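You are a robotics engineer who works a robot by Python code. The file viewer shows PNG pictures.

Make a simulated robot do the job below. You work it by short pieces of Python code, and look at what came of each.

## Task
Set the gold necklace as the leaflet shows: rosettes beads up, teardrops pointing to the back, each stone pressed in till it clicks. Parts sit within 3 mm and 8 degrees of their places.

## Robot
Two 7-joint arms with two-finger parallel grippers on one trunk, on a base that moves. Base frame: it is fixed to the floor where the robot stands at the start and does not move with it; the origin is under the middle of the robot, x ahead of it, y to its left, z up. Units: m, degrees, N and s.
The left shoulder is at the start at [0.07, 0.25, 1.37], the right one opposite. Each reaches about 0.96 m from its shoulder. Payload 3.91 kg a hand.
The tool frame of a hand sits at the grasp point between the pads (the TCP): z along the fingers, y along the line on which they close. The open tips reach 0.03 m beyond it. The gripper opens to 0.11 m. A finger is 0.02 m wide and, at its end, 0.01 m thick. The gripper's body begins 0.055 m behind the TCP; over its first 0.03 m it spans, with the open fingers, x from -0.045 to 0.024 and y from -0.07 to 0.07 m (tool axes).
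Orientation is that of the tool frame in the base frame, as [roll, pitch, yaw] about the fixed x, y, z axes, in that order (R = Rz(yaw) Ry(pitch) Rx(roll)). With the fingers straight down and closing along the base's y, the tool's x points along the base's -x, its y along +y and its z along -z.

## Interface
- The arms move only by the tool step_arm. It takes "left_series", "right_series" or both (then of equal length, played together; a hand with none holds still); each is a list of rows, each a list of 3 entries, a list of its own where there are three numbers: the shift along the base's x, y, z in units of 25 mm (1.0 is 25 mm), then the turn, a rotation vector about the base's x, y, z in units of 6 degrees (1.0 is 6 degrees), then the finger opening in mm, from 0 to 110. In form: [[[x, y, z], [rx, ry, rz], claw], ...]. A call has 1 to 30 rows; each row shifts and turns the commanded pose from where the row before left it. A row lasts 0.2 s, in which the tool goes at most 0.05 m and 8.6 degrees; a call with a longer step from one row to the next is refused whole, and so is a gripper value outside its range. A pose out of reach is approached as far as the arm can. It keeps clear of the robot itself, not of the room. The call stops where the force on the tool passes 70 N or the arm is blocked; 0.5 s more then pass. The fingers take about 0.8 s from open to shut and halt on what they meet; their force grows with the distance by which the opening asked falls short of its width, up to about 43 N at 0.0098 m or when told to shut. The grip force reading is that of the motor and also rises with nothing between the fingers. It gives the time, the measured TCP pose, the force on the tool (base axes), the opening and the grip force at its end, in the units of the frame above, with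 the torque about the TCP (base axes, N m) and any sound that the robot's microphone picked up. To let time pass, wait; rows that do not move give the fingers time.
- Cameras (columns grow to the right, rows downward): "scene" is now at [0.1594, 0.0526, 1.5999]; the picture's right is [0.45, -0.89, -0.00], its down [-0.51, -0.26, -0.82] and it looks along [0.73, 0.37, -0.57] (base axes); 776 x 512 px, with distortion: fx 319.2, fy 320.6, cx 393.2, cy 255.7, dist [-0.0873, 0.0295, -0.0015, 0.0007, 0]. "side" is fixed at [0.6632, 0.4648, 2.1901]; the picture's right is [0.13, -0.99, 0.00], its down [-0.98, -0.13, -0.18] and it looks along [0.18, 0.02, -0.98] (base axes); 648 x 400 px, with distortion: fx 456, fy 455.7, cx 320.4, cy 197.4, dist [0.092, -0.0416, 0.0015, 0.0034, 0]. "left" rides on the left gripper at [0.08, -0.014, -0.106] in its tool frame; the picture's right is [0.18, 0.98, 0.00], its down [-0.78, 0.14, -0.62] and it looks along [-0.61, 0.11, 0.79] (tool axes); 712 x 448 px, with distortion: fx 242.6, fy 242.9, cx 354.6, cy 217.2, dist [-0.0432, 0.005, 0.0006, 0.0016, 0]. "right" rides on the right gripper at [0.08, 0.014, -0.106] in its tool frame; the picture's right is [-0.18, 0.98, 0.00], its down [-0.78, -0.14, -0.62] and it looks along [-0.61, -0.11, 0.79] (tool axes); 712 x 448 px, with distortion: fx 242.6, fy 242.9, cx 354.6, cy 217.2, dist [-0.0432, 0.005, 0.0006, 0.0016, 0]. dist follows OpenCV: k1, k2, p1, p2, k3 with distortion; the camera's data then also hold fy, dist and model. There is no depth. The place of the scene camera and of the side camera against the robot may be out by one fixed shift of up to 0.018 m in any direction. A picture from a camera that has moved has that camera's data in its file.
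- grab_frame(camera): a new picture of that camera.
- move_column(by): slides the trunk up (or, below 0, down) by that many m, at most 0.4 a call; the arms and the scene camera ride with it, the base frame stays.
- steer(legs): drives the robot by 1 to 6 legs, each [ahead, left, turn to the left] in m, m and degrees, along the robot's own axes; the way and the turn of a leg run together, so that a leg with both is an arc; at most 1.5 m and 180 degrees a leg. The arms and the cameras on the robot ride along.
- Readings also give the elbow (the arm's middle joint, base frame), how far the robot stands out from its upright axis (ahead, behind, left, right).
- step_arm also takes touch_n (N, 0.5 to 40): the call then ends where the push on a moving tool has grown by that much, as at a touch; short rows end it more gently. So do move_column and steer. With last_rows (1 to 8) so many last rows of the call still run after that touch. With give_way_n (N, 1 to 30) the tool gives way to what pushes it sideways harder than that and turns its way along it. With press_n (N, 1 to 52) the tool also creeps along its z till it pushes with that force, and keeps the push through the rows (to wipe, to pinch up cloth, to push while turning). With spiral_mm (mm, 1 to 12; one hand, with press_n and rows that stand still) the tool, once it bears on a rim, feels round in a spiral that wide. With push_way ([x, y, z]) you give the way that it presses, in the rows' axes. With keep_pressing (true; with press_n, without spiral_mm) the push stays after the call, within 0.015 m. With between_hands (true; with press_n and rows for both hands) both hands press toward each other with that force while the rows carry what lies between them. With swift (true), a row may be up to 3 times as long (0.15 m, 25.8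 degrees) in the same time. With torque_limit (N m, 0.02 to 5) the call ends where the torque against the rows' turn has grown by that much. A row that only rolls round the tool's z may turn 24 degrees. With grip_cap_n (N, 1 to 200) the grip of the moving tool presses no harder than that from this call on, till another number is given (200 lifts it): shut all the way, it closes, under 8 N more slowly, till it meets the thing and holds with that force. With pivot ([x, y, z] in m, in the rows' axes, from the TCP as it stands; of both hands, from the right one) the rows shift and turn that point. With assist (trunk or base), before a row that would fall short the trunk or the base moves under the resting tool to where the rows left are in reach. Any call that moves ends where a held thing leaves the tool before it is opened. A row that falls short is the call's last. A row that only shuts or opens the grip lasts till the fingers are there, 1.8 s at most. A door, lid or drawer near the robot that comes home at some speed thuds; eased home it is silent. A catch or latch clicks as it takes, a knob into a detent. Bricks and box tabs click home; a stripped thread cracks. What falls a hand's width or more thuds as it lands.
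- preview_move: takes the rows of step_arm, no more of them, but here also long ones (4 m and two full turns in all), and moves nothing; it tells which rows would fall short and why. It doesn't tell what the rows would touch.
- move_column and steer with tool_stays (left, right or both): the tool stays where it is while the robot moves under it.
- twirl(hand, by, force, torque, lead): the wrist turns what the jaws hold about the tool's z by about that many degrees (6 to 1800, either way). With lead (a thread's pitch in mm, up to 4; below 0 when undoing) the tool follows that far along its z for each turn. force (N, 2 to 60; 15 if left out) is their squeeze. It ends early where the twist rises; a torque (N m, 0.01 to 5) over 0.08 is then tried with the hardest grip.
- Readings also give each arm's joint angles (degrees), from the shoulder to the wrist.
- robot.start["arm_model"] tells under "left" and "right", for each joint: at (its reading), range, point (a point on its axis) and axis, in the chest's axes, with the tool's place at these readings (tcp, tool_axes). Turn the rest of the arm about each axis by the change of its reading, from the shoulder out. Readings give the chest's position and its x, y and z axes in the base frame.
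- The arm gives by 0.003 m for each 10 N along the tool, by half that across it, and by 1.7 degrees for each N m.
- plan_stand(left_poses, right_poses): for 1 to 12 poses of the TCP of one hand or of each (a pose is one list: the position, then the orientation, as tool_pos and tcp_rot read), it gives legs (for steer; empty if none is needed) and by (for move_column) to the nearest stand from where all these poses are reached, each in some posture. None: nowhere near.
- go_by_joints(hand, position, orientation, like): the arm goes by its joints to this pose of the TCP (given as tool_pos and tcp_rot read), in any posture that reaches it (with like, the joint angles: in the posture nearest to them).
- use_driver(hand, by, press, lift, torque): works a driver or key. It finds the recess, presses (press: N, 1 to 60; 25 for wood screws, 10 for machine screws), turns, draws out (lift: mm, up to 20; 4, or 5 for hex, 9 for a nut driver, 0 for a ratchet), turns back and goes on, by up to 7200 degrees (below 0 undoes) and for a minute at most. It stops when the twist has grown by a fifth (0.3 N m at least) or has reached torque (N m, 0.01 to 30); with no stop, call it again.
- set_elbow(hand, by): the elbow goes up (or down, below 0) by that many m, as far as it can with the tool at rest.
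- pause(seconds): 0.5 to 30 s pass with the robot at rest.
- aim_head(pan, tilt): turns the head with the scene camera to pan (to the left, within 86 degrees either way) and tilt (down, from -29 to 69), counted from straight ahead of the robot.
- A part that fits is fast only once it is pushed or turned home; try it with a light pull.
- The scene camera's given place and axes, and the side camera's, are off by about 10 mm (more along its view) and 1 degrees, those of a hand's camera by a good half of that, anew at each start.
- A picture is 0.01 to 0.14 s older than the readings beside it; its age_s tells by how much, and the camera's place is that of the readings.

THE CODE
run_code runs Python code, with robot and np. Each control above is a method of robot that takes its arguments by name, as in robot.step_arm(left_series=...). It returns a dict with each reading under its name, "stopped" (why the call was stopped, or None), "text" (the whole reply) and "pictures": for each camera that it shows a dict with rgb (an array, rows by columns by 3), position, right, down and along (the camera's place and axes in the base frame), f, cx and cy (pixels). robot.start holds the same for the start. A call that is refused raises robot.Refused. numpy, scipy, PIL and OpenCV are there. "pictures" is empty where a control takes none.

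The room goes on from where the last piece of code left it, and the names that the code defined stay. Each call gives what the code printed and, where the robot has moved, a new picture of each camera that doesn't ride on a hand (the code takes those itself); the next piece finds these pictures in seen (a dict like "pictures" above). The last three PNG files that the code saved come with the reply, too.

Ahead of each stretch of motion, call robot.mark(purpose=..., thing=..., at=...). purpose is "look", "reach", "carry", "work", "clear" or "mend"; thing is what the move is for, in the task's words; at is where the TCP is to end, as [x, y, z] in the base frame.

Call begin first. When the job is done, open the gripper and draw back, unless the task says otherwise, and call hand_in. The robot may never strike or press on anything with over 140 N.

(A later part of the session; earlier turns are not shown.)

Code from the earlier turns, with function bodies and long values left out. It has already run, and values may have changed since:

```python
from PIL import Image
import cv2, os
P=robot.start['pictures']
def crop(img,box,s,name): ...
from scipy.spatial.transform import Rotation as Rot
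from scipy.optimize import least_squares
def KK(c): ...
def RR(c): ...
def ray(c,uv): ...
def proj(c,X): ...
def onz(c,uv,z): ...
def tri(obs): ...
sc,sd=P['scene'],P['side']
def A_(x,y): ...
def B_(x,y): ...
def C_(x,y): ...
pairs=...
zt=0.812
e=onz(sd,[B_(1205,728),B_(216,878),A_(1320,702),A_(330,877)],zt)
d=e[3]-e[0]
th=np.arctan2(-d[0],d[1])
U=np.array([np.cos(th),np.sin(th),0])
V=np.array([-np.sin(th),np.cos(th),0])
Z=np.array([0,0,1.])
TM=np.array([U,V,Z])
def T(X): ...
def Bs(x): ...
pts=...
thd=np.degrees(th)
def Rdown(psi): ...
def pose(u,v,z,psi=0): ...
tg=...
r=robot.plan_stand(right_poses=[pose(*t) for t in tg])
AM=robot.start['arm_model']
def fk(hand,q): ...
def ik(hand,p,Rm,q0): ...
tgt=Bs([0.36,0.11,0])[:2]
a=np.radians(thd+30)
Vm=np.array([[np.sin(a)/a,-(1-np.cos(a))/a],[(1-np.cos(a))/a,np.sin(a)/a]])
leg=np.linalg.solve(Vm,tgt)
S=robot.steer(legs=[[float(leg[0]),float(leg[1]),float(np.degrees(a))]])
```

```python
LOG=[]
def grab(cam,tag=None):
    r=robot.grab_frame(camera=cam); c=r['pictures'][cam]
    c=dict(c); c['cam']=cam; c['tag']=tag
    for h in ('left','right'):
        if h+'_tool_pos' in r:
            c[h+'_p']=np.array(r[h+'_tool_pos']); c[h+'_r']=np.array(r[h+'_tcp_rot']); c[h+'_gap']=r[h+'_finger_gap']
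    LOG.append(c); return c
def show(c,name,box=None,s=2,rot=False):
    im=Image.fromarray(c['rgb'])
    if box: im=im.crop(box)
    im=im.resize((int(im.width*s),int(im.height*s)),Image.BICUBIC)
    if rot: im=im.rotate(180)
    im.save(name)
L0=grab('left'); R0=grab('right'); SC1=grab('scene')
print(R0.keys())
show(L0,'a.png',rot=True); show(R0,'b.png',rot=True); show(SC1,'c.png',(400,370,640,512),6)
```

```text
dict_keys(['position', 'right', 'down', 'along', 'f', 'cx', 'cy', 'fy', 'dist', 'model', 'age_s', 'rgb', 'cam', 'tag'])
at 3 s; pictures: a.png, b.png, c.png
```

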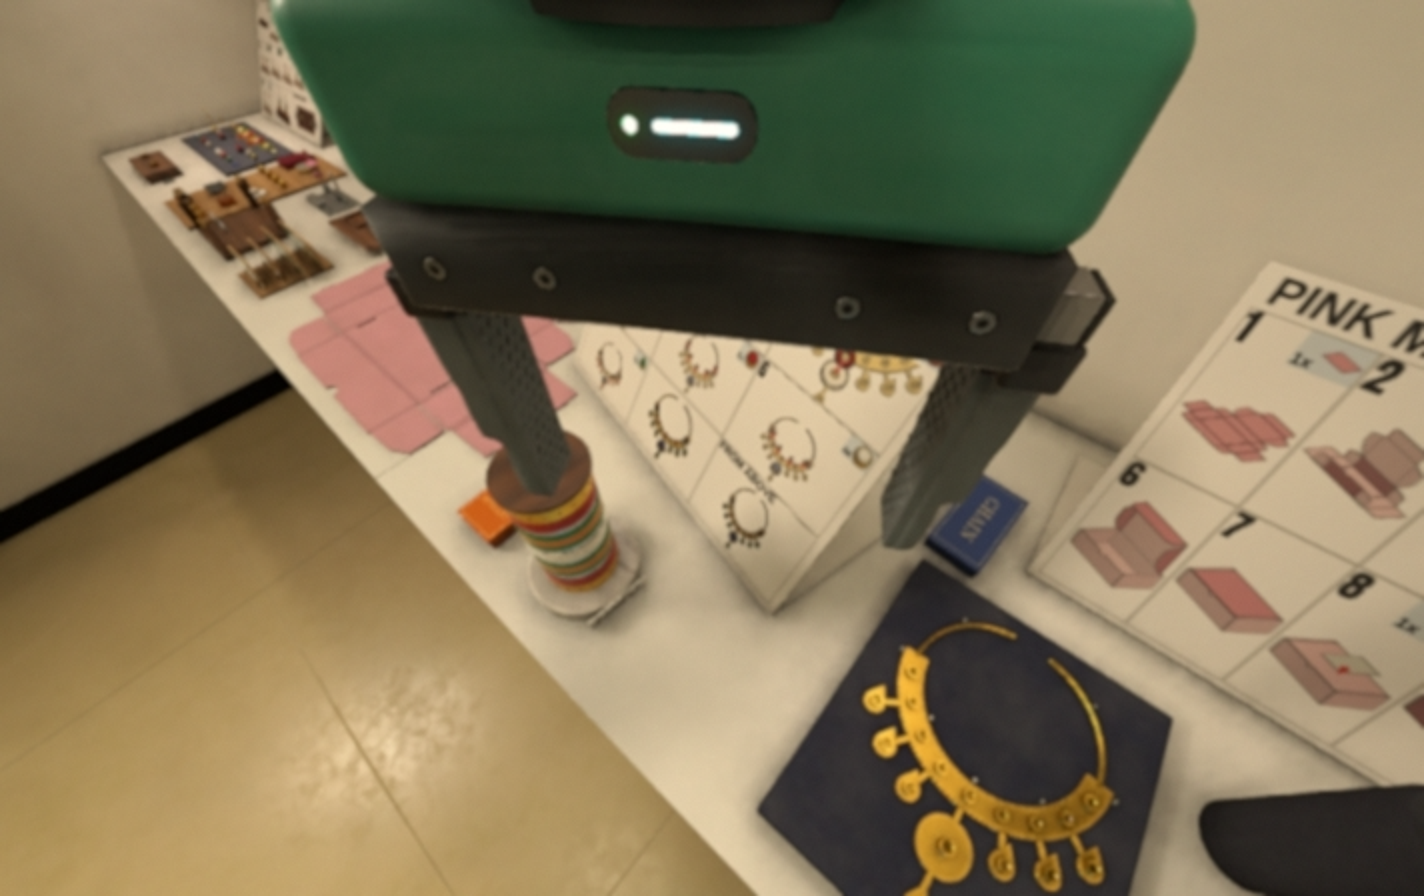

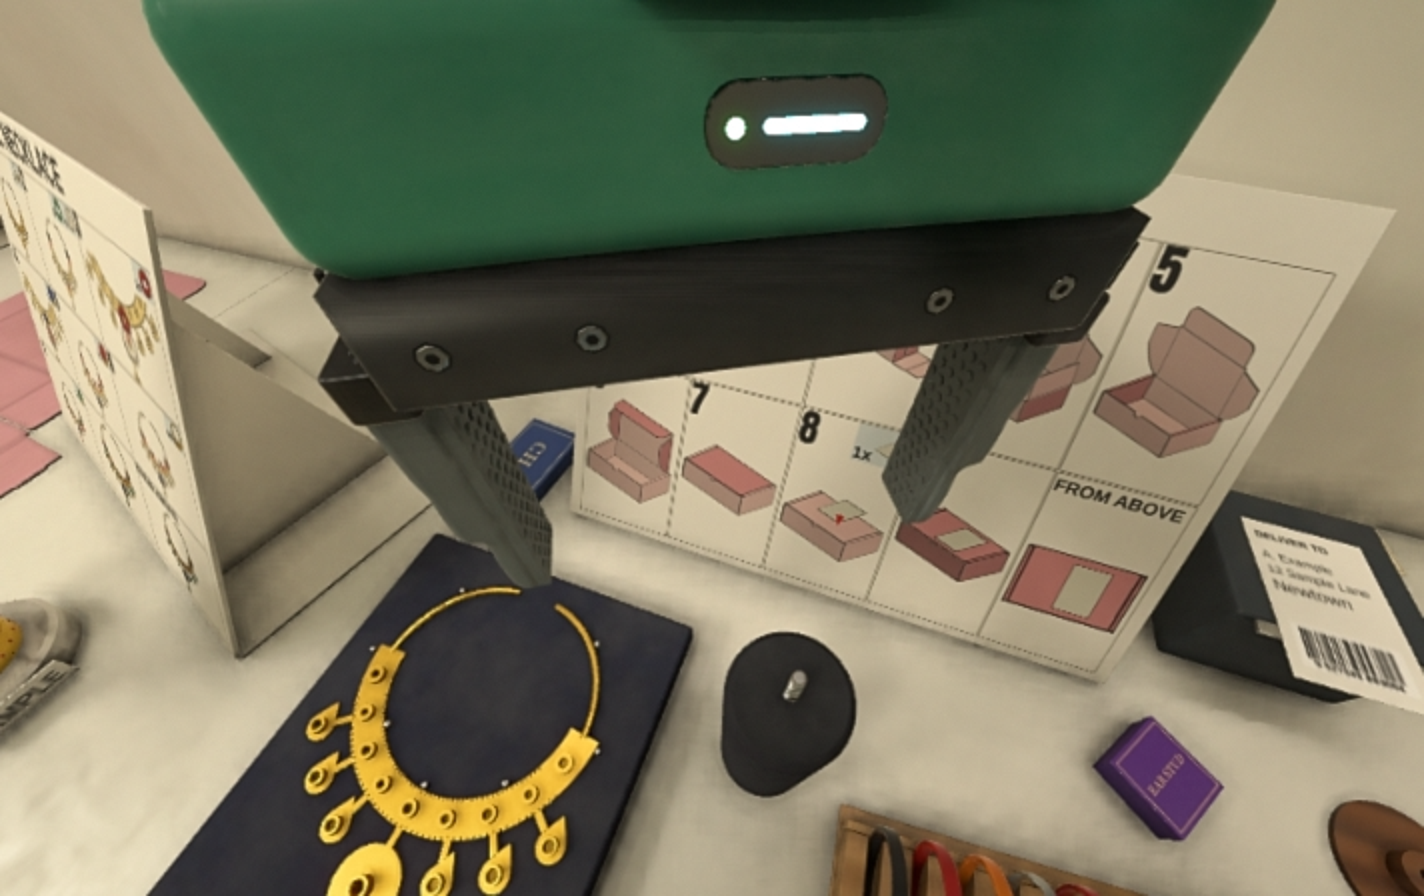

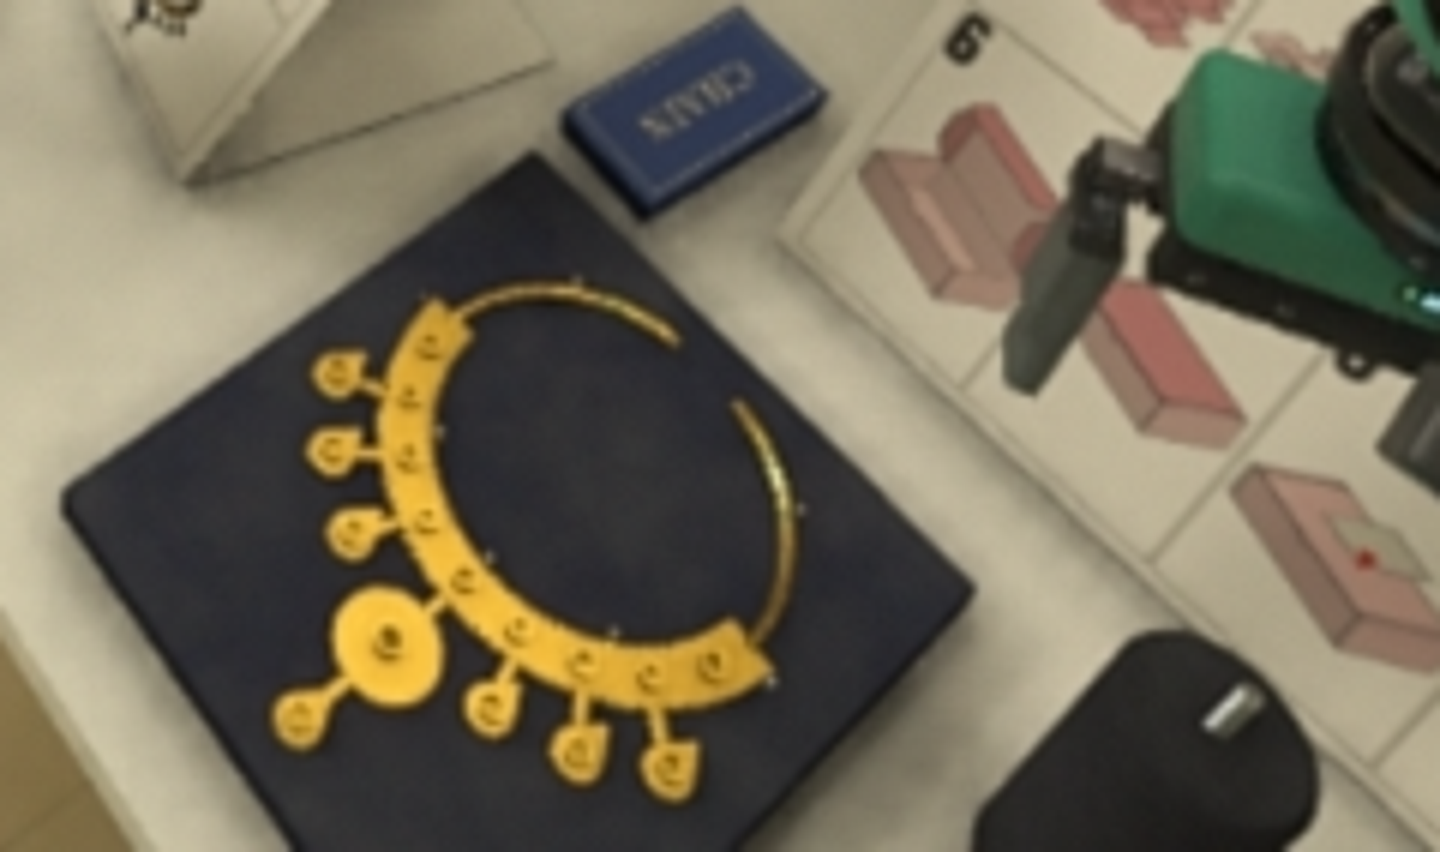

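```python
from scipy.spatial.transform import Slerp
ST={'r':S}
def cur(h):
    r=ST['r']; return np.array(r[h+'_tool_pos']),Rot.from_euler('xyz',r[h+'_tcp_rot'],degrees=True),r[h+'_finger_gap']*1000
GAP={'left':110.,'right':110.}
def mkrows(p0,R0,g0,wps,v=0.22,w=38,smooth=0.4):
    # wps: list of (pos,Rot,gap[,speed])
    ts=[0.];ps=[np.array(p0,float)];Rs=[R0];gs=[g0]
    for wp in wps:
        p,Rr,g=wp[:3]; vv=wp[3] if len(wp)>3 else v
        dt=max(np.linalg.norm(p-ps[-1])/vv,np.degrees((Rr*Rs[-1].inv()).magnitude())/w,0.02)
        ts.append(ts[-1]+dt);ps.append(np.array(p,float));Rs.append(Rr);gs.append(g)
    ts=np.array(ts);ps=np.array(ps);tot=ts[-1]+smooth; n=int(np.ceil(tot/0.2)); 
    sl=Slerp(ts,Rot.concatenate(Rs)); rows=[];pp=ps[0];Rp=R0
    for i in range(1,n+1):
        tt=np.clip(tot*i/n-np.linspace(0,smooth,9),0,ts[-1])
        p=np.array([np.interp(tt,ts,ps[:,k]).mean() for k in range(3)]); Rr=sl(tt).mean(); g=np.interp(tt,ts,gs).mean()
        rows.append([list(map(float,(p-pp)/0.025)),list(map(float,np.degrees((Rr*Rp.inv()).as_rotvec())/6)),float(np.clip(round(g,2),0,110))]); pp=p;Rp=Rr
    return rows
def brief(r,h='right'):
    print('t',r['time_s'],'stop',r['stopped'],'uvz',(T(r[h+'_tool_pos'])*1000).round(1),'rot',r[h+'_tcp_rot'],'F',r[h+'_force'],'gap',r[h+'_finger_gap'],'gf',r[h+'_finger_force'])
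    std=('time_s','left_','right_','trunk travel','robot x','stands out','chest ','head pan')
    for l in r['text'].split('\n'):
        if l.strip() and not l.startswith(std): print('   >>',l)
def go(h,wps,preview=False,v=0.22,w=38,smooth=0.4,**kw):
    p0,R0,_=cur(h); rows=mkrows(p0,R0,GAP[h],wps,v,w,smooth)
    if preview:
        print(len(rows),robot.preview_move(**{h+'_series':rows[:30]})['text']); return rows
    for i in range(0,len(rows),30):
        r=robot.step_arm(**{h+'_series':rows[i:i+30]},**kw); ST['r']=r; GAP[h]=rows[i:i+30][-1][2]
        if r['stopped']: break
    brief(r,h); return r
def camin(c,h):  # camera in the tool frame
    p,Rr,_=cur(h); M=Rr.as_matrix(); return M.T@(c['position']-p), RR(c)@M
CT={'left':camin(L0,'left'),'right':camin(R0,'right')}; print(CT)
def vcam(h,p,Rr):
    c=dict(L0 if h=='left' else R0); M=Rr.as_matrix(); c['position']=p+M@CT[h][0]; A=CT[h][1]@M.T; c['right'],c['down'],c['along']=A; return c
LF=np.array([[0.7257,1.2176,1.061],[0.745,0.794,1.068],[0.601,0.775,0.815],[0.582,1.198,0.815]])
def lookpose(camp,yaw,elev,roll=0):
    Rr=Rot.from_euler('z',yaw,degrees=True)*Rot.from_euler('y',-(90-elev),degrees=True)*Rot.from_euler('z',roll,degrees=True)*Rot.from_euler('xyz',[180,0,180],degrees=True)
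    return np.array(camp)-Rr.apply(CT['left'][0]),Rr
im=L0['rgb'].copy()
for col,(cp,yaw,el,ro) in zip([(255,0,0),(0,0,255),(255,255,0)],[((0.46,0.99,1.09),0,55,-10),((0.47,0.99,1.10),0,58,0),((0.47,0.99,1.10),0,55,10)]):
    p,Rr=lookpose(cp,yaw,el,ro); c=vcam('left',p,Rr); q=proj(c,LF); print(p,Rr.as_euler('xyz',degrees=True),q.round(0).tolist())
    cv2.polylines(im,[q.astype(np.int32)],True,col,1)
Image.fromarray(im).resize((1424,896)).rotate(180).save('a.png')
```

```text
{'left': (array([ 0.0794, -0.0142, -0.1073]), array([[ 0.1781,  0.984 , -0.0002],
       [-0.7752,  0.1402, -0.6159],
       [-0.606 ,  0.1099,  0.7878]])), 'right': (array([ 0.079 ,  0.014 , -0.1065]), array([[-0.1766,  0.9843,  0.0004],
       [-0.7773, -0.1392, -0.6135],
       [-0.6038, -0.1087,  0.7897]]))}
[0.5876 0.9902 1.0484] [173.0674  34.3927 167.8521] [[558.0, 263.0], [187.0, 270.0], [130.0, -16.0], [592.0, -41.0]]
[0.5942 1.0042 1.0511] [180.  32. 180.] [[517.0, 286.0], [135.0, 249.0], [126.0, -67.0], [573.0, 15.0]]
[0.5936 1.0177 1.0556] [-173.0674   34.3927 -167.8521] [[475.0, 290.0], [91.0, 203.0], [114.0, -168.0], [569.0, 43.0]]
at 3 s; pictures: a.png
```

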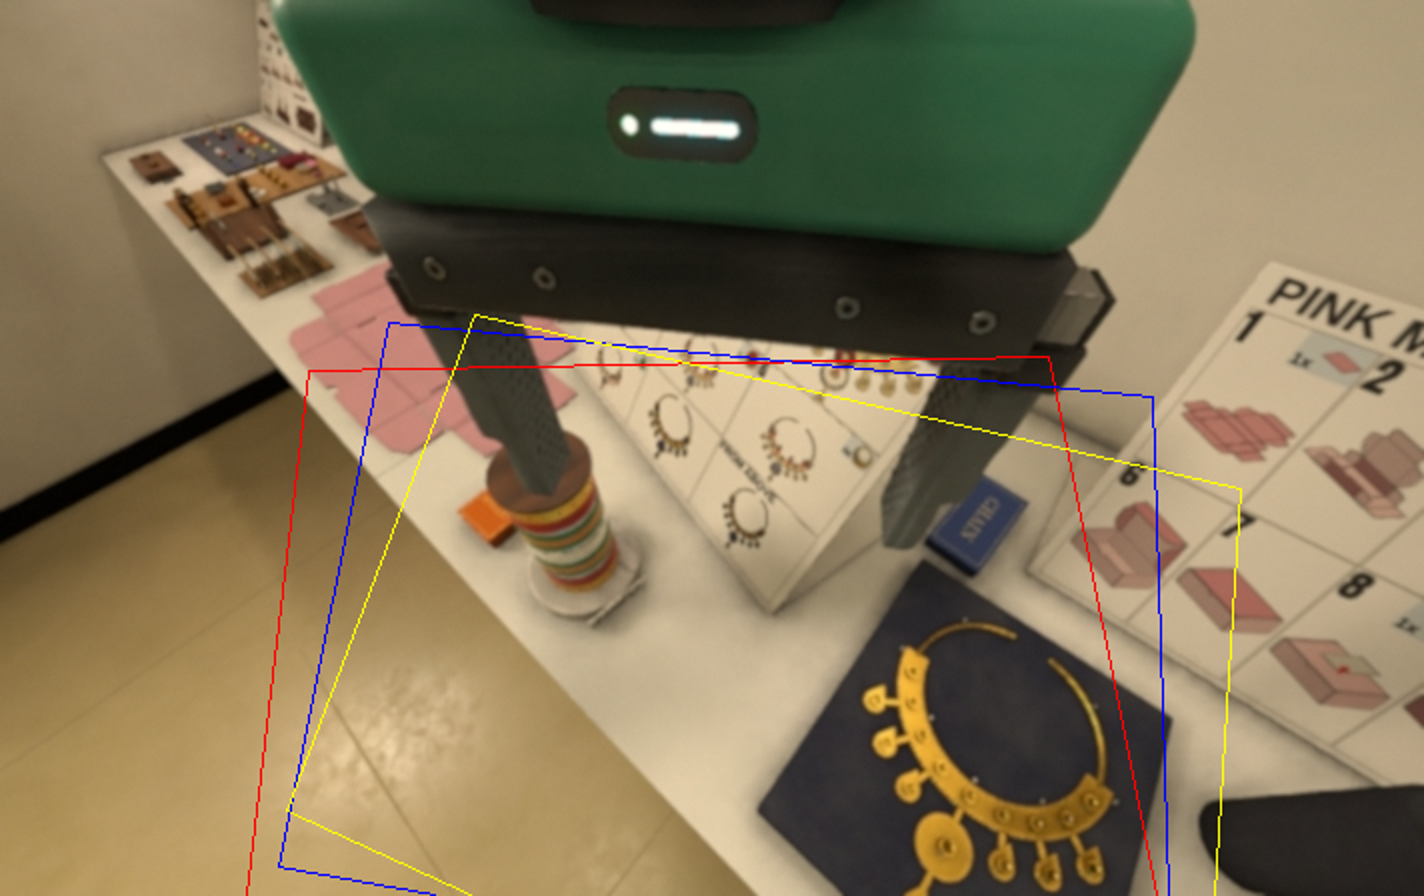

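```python
p,Rr=lookpose((0.49,0.93,1.11),0,59,-5); print(p)
go('left',[(p,Rr,110)],preview=True)
robot.mark(purpose="look",thing="leaflet",at=list(p))
r=go('left',[(p,Rr,110)],v=0.18)
L1=grab('left'); show(L1,'a.png',(60,0,660,300),2.6,rot=True)
```

```text
[0.6141 0.9372 1.0595]
10 every row is in reach
t 6.5 stop None uvz [ 859.5  718.  1059.2] rot [177.3, 30.9, 174.5] F [0.2, 0.9, 1.1] gap 0.11 gf 0.0
   >> left joints allow a turn about the tool's z of: [140.0, -250.0]
at 6 s; pictures: scene, side, a.png
```

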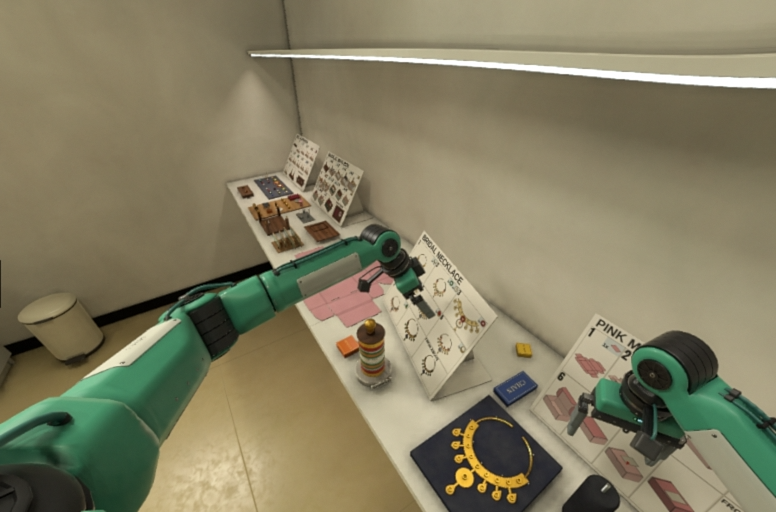

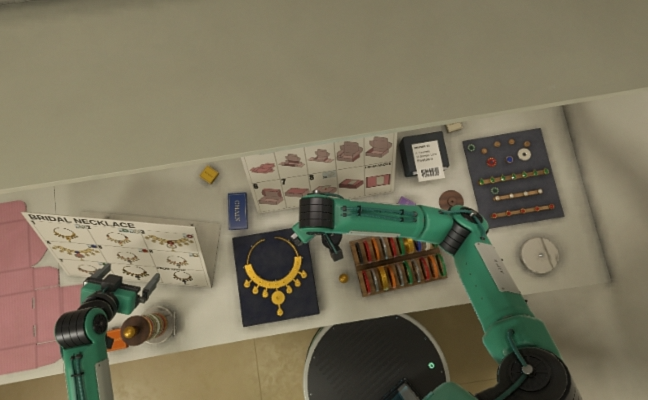

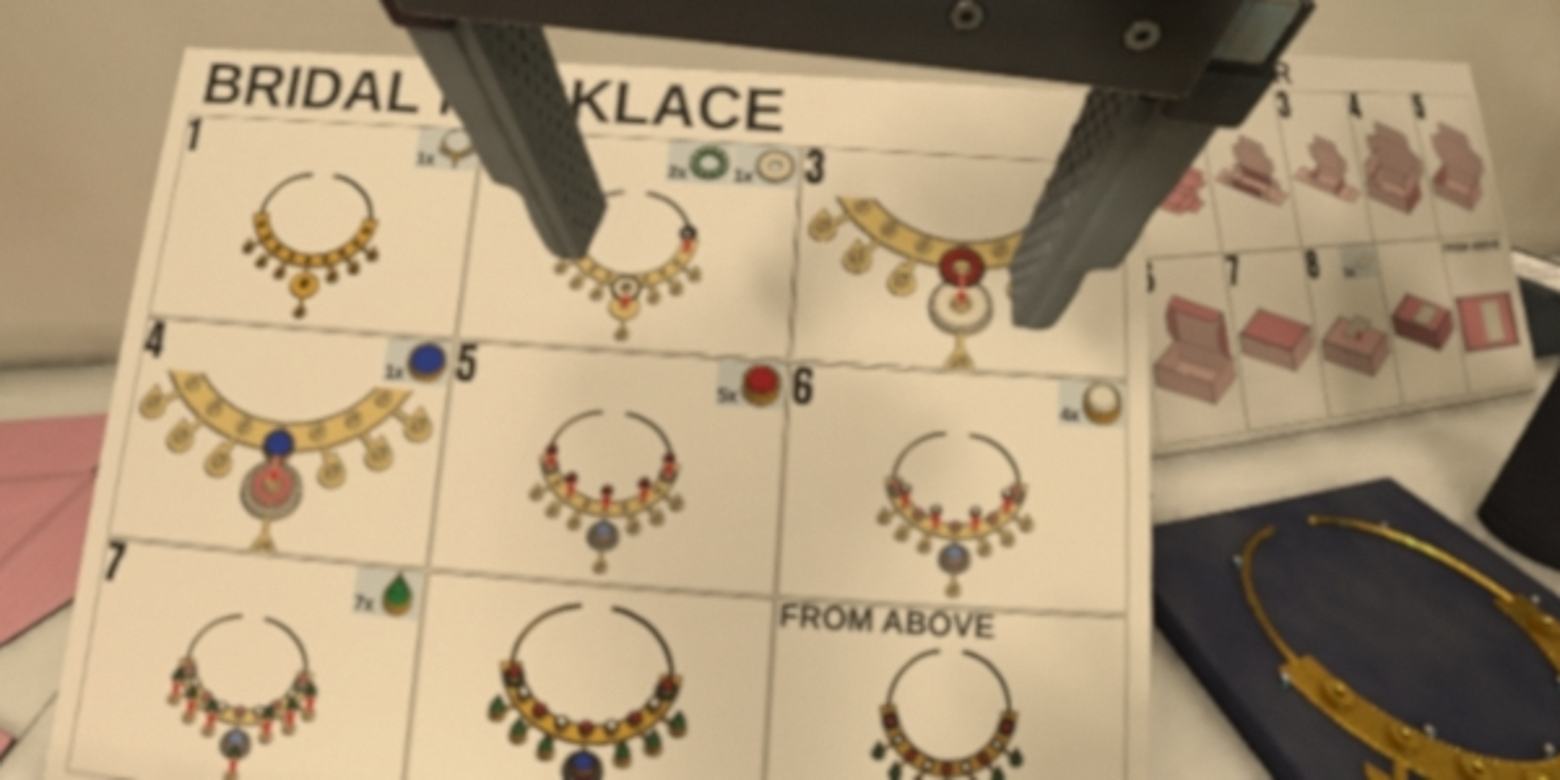

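```python
def grabn(cam,n=4,tag=None):
    c=grab(cam,tag); acc=c['rgb'].astype(np.float32)
    for i in range(n-1): acc+=robot.grab_frame(camera=cam)['pictures'][cam]['rgb']
    c['f32']=acc/n; c['rgb']=np.clip(acc/n+.5,0,255).astype(np.uint8); return c
L1=grabn('left',8)
f=L1['f32'][0:300,60:660][::-1,::-1]
sh=np.clip(f+1.8*(f-cv2.GaussianBlur(f,(0,0),1.3)),0,255).astype(np.uint8)
crop(sh,(175,125,440,300),6,'a.png'); crop(sh,(170,45,440,145),6,'b.png');crop(sh,(40,115,180,300),6,'c.png')
```

```text
at 6 s; pictures: a.png, b.png, c.png
```

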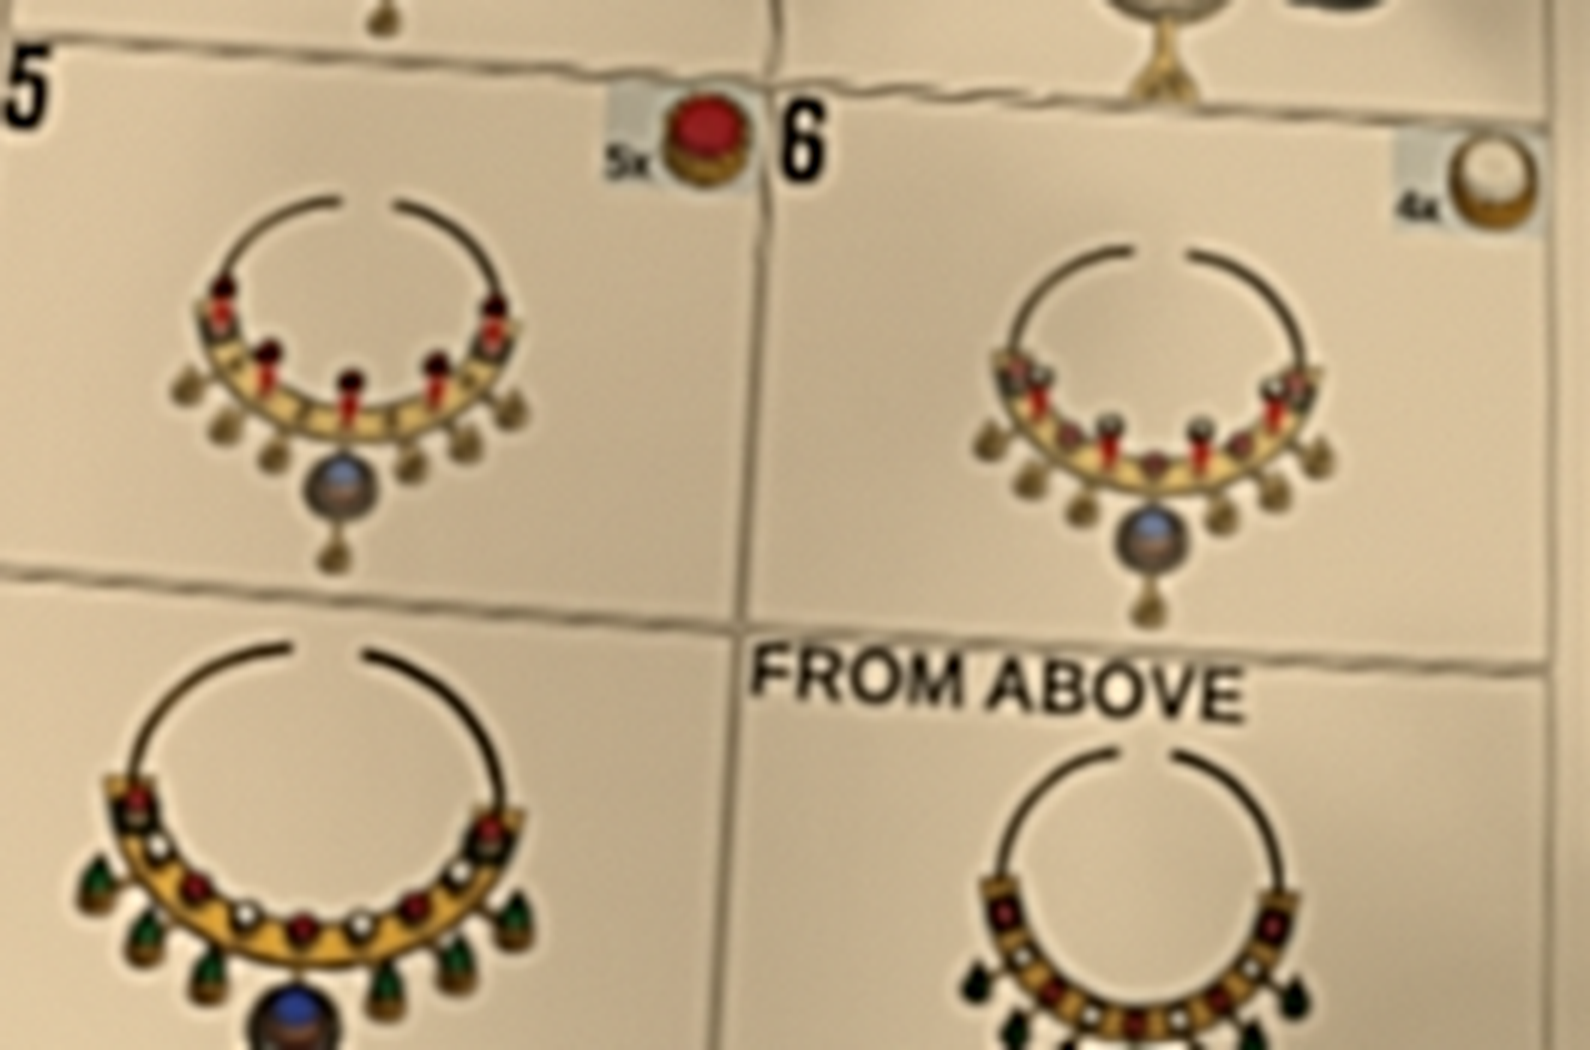

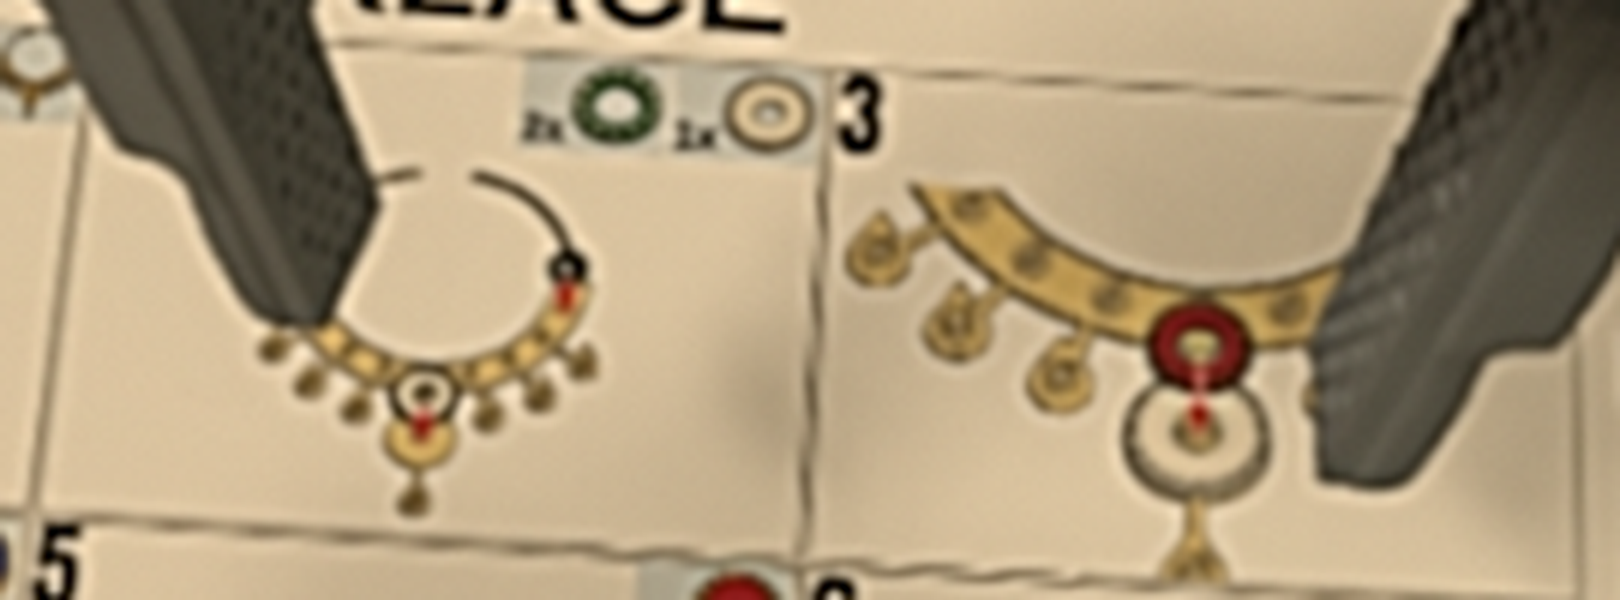

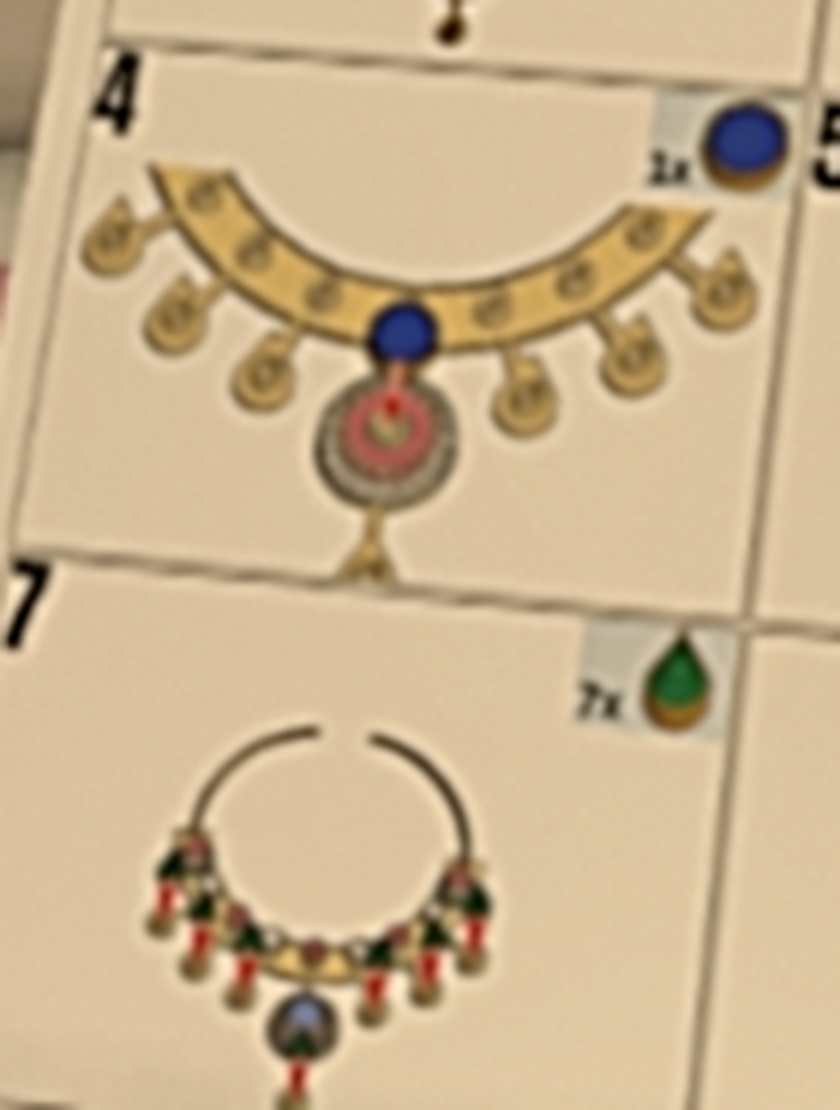

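```python
R0=grabn('right',4,'R0')
def both(wl,wr,v=0.22,w=38,preview=False):
    a=mkrows(*cur('left')[:2],GAP['left'],wl,0.1,w); b=mkrows(*cur('right')[:2],GAP['right'],wr,v,w)
    n=max(len(a),len(b))
    a+= [[[0,0,0],[0,0,0],a[-1][2]]]*(n-len(a)); b+=[[[0,0,0],[0,0,0],b[-1][2]]]*(n-len(b))
    if preview: print(n,robot.preview_move(left_series=a,right_series=b)['text']); return
    r=robot.step_arm(left_series=a,right_series=b); ST['r']=r; GAP['left']=a[-1][2]; GAP['right']=b[-1][2]; brief(r,'left'); brief(r); return r
def W(u,v,z,psi,g,sp=None):
    t=(Bs(np.array([u,v,z])/1000.),Rdown(psi),g); return t if sp is None else t+(sp,)
pl,Rl,_=cur('left')
wl=[(pl+np.array([-0.16,-0.04,0.06]),Rot.from_euler('xyz',[180,15,190],degrees=True),110)]
wr=[W(885,0,1045,15,100),W(930,-350,965,0,70)]
both(wl,wr,preview=True)
robot.mark(purpose="reach",thing="rosettes on the parts mat",at=list(wr[-1][0]))
r=both(wl,wr)
print(r['right_joint angles'],T(r['right_elbow']),r['chest position'])
ST['r']=robot.aim_head(pan=-42,tilt=58)
R1=grabn('right',4,'R1'); show(R1,'a.png',(100,0,620,290),3,rot=True)
```

```text
16 every row is in reach
t 11.5 stop None uvz [ 694.9  726.6 1121.5] rot [-179.9, 14.9, -170.2] F [-0.8, -0.1, 0.3] gap 0.11 gf 0.0
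   >> left joints allow a turn about the tool's z of: [170.0, -190.0]
   >> right joints allow a turn about the tool's z of: [190.0, -190.0]
t 11.5 stop None uvz [ 928.5 -348.8  967.8] rot [179.6, -0.2, -162.6] F [0.4, -0.3, 0.4] gap 0.0697 gf 0.0
   >> left joints allow a turn about the tool's z of: [170.0, -190.0]
   >> right joints allow a turn about the tool's z of: [190.0, -190.0]
[12.0, 107.1, -69.6, 101.6, 103.8, -32.2, 21.2] [ 0.7316 -0.4116  1.469 ] [0.3141, 0.2124, 1.3682]
at 13 s; pictures: scene, side, a.png
```

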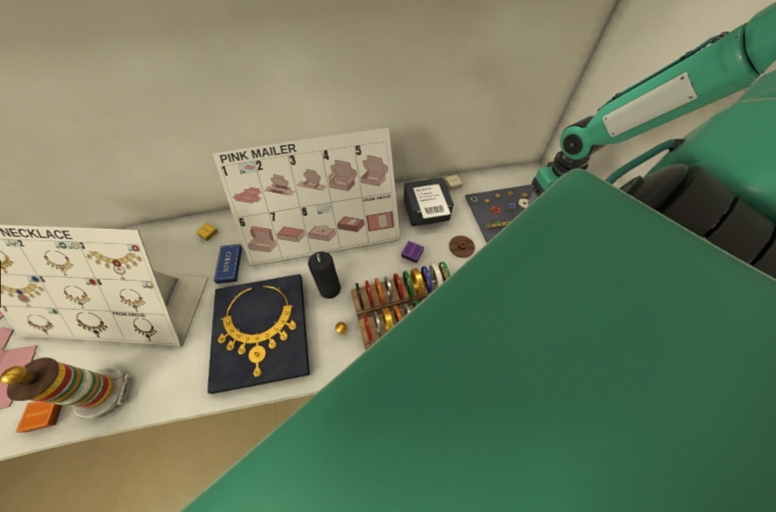

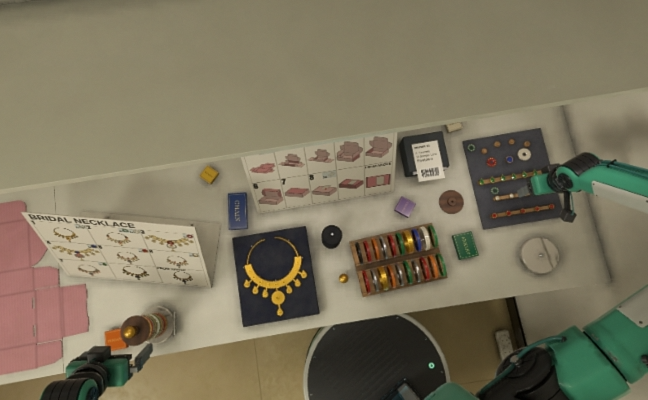

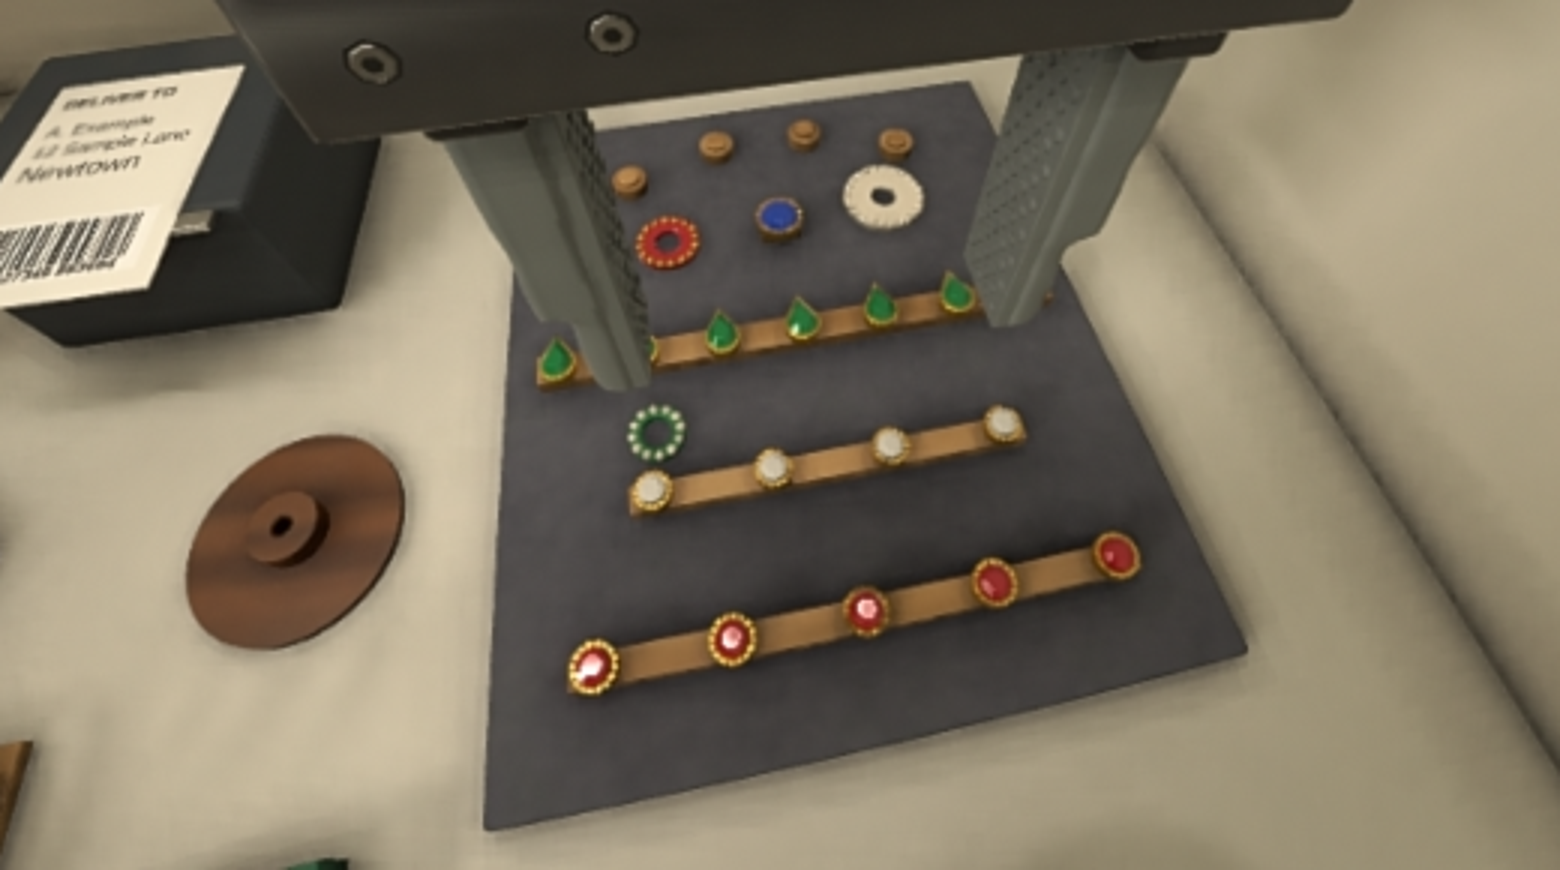

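```python
print(ST['r']['text'])
print(camin(R1,'right'))
def toolcam(pos,Rm):
    c=dict(R0); c['position']=np.array(pos); c['right'],c['down'],c['along']=Rm; return c
TC=toolcam(*CT['right'])
def zoom(c,box,s,name=None,pts=None,gain=1.0,grid=True):
    x0,y0,x1,y1=map(int,box); src=c['f32'] if 'f32' in c else c['rgb'].astype(np.float32)
    M=np.array([[1/s,0,x0],[0,1/s,y0]],float)
    im=cv2.warpAffine(src,M,(int((x1-x0)*s),int((y1-y0)*s)),flags=cv2.INTER_CUBIC|cv2.WARP_INVERSE_MAP)
    im=np.ascontiguousarray(np.clip(im*gain,0,255).astype(np.uint8))
    if grid:
        for x in range((x0//10+1)*10,x1,10):
            cv2.line(im,(int((x-x0)*s),0),(int((x-x0)*s),8),(255,255,0),1); cv2.putText(im,str(x),(int((x-x0)*s)-12,20),0,0.4,(255,255,0),1)
        for y in range((y0//10+1)*10,y1,10):
            cv2.line(im,(0,int((y-y0)*s)),(8,int((y-y0)*s)),(255,255,0),1); cv2.putText(im,str(y),(10,int((y-y0)*s)+4),0,0.4,(255,255,0),1)
    if pts is not None:
        for q in np.array(pts).reshape(-1,2): cv2.circle(im,(int(round((q[0]-x0)*s*8)),int(round((q[1]-y0)*s*8))),12,(0,255,255),-1,cv2.LINE_AA,3)
    if name: Image.fromarray(im).save(name)
    return im
def fpts(g): return np.array([[x,sg*(g/2+t),z] for sg in(-1,1) for x in(-.01,.01) for t in (0,.01) for z in (.03,)]+[[x,sg*g/2,z] for sg in(-1,1) for x in(-.01,.01) for z in (.02,.01,0,-.01,-.02)])
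zoom(R1,(215,140,485,290),6,'a.png',proj(TC,fpts(.07)),1.4)
zoom(P['right'],(170,140,550,290),4,'b.png',proj(TC,fpts(.11)),1.4)
```

```text
time_s: 13.3
left_tool_pos: [0.4535, 0.8974, 1.1215]
left_tcp_rot: [-180.0, 14.9, -170.2]
left_force: [0.0, 0.2, 0.3]
left_torque: [0.0, 0.0, 0.01]
left_finger_gap: 0.11
left_finger_force: 0.0
left_joint angles: [54.6, 59.9, -52.9, 102.5, 75.0, -83.8, -1.9]
left_elbow: [0.0468, 0.7939, 1.2564]
right_tool_pos: [0.9902, -0.064, 0.9676]
right_tcp_rot: [179.6, -0.2, -162.6]
right_force: [0.4, -0.7, 0.2]
right_torque: [0.0, 0.01, -0.04]
right_finger_gap: 0.0697
right_finger_force: 0.1
right_joint angles: [12.0, 107.1, -69.7, 101.5, 103.8, -32.2, 21.1]
right_elbow: [0.8197, -0.1809, 1.469]
trunk travel left (down, up): [-0.805, 0.135]
robot x, y, heading: [0.3123, 0.2103, 47.7]
stands out: [0.655, 0.29, 0.671, 0.748]
chest position: [0.3142, 0.2123, 1.3683]
chest axes: [[0.6755, 0.7373, -0.0024], [-0.7373, 0.6755, 0.0007], [0.0022, 0.0013, 1.0]]
head pan, tilt: [-41.9, 57.9]
(array([ 0.081 ,  0.0144, -0.105 ]), array([[-0.1801,  0.9836,  0.0028],
       [-0.7754, -0.1402, -0.6157],
       [-0.6052, -0.113 ,  0.788 ]]))
at 13 s; pictures: a.png, b.png
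```

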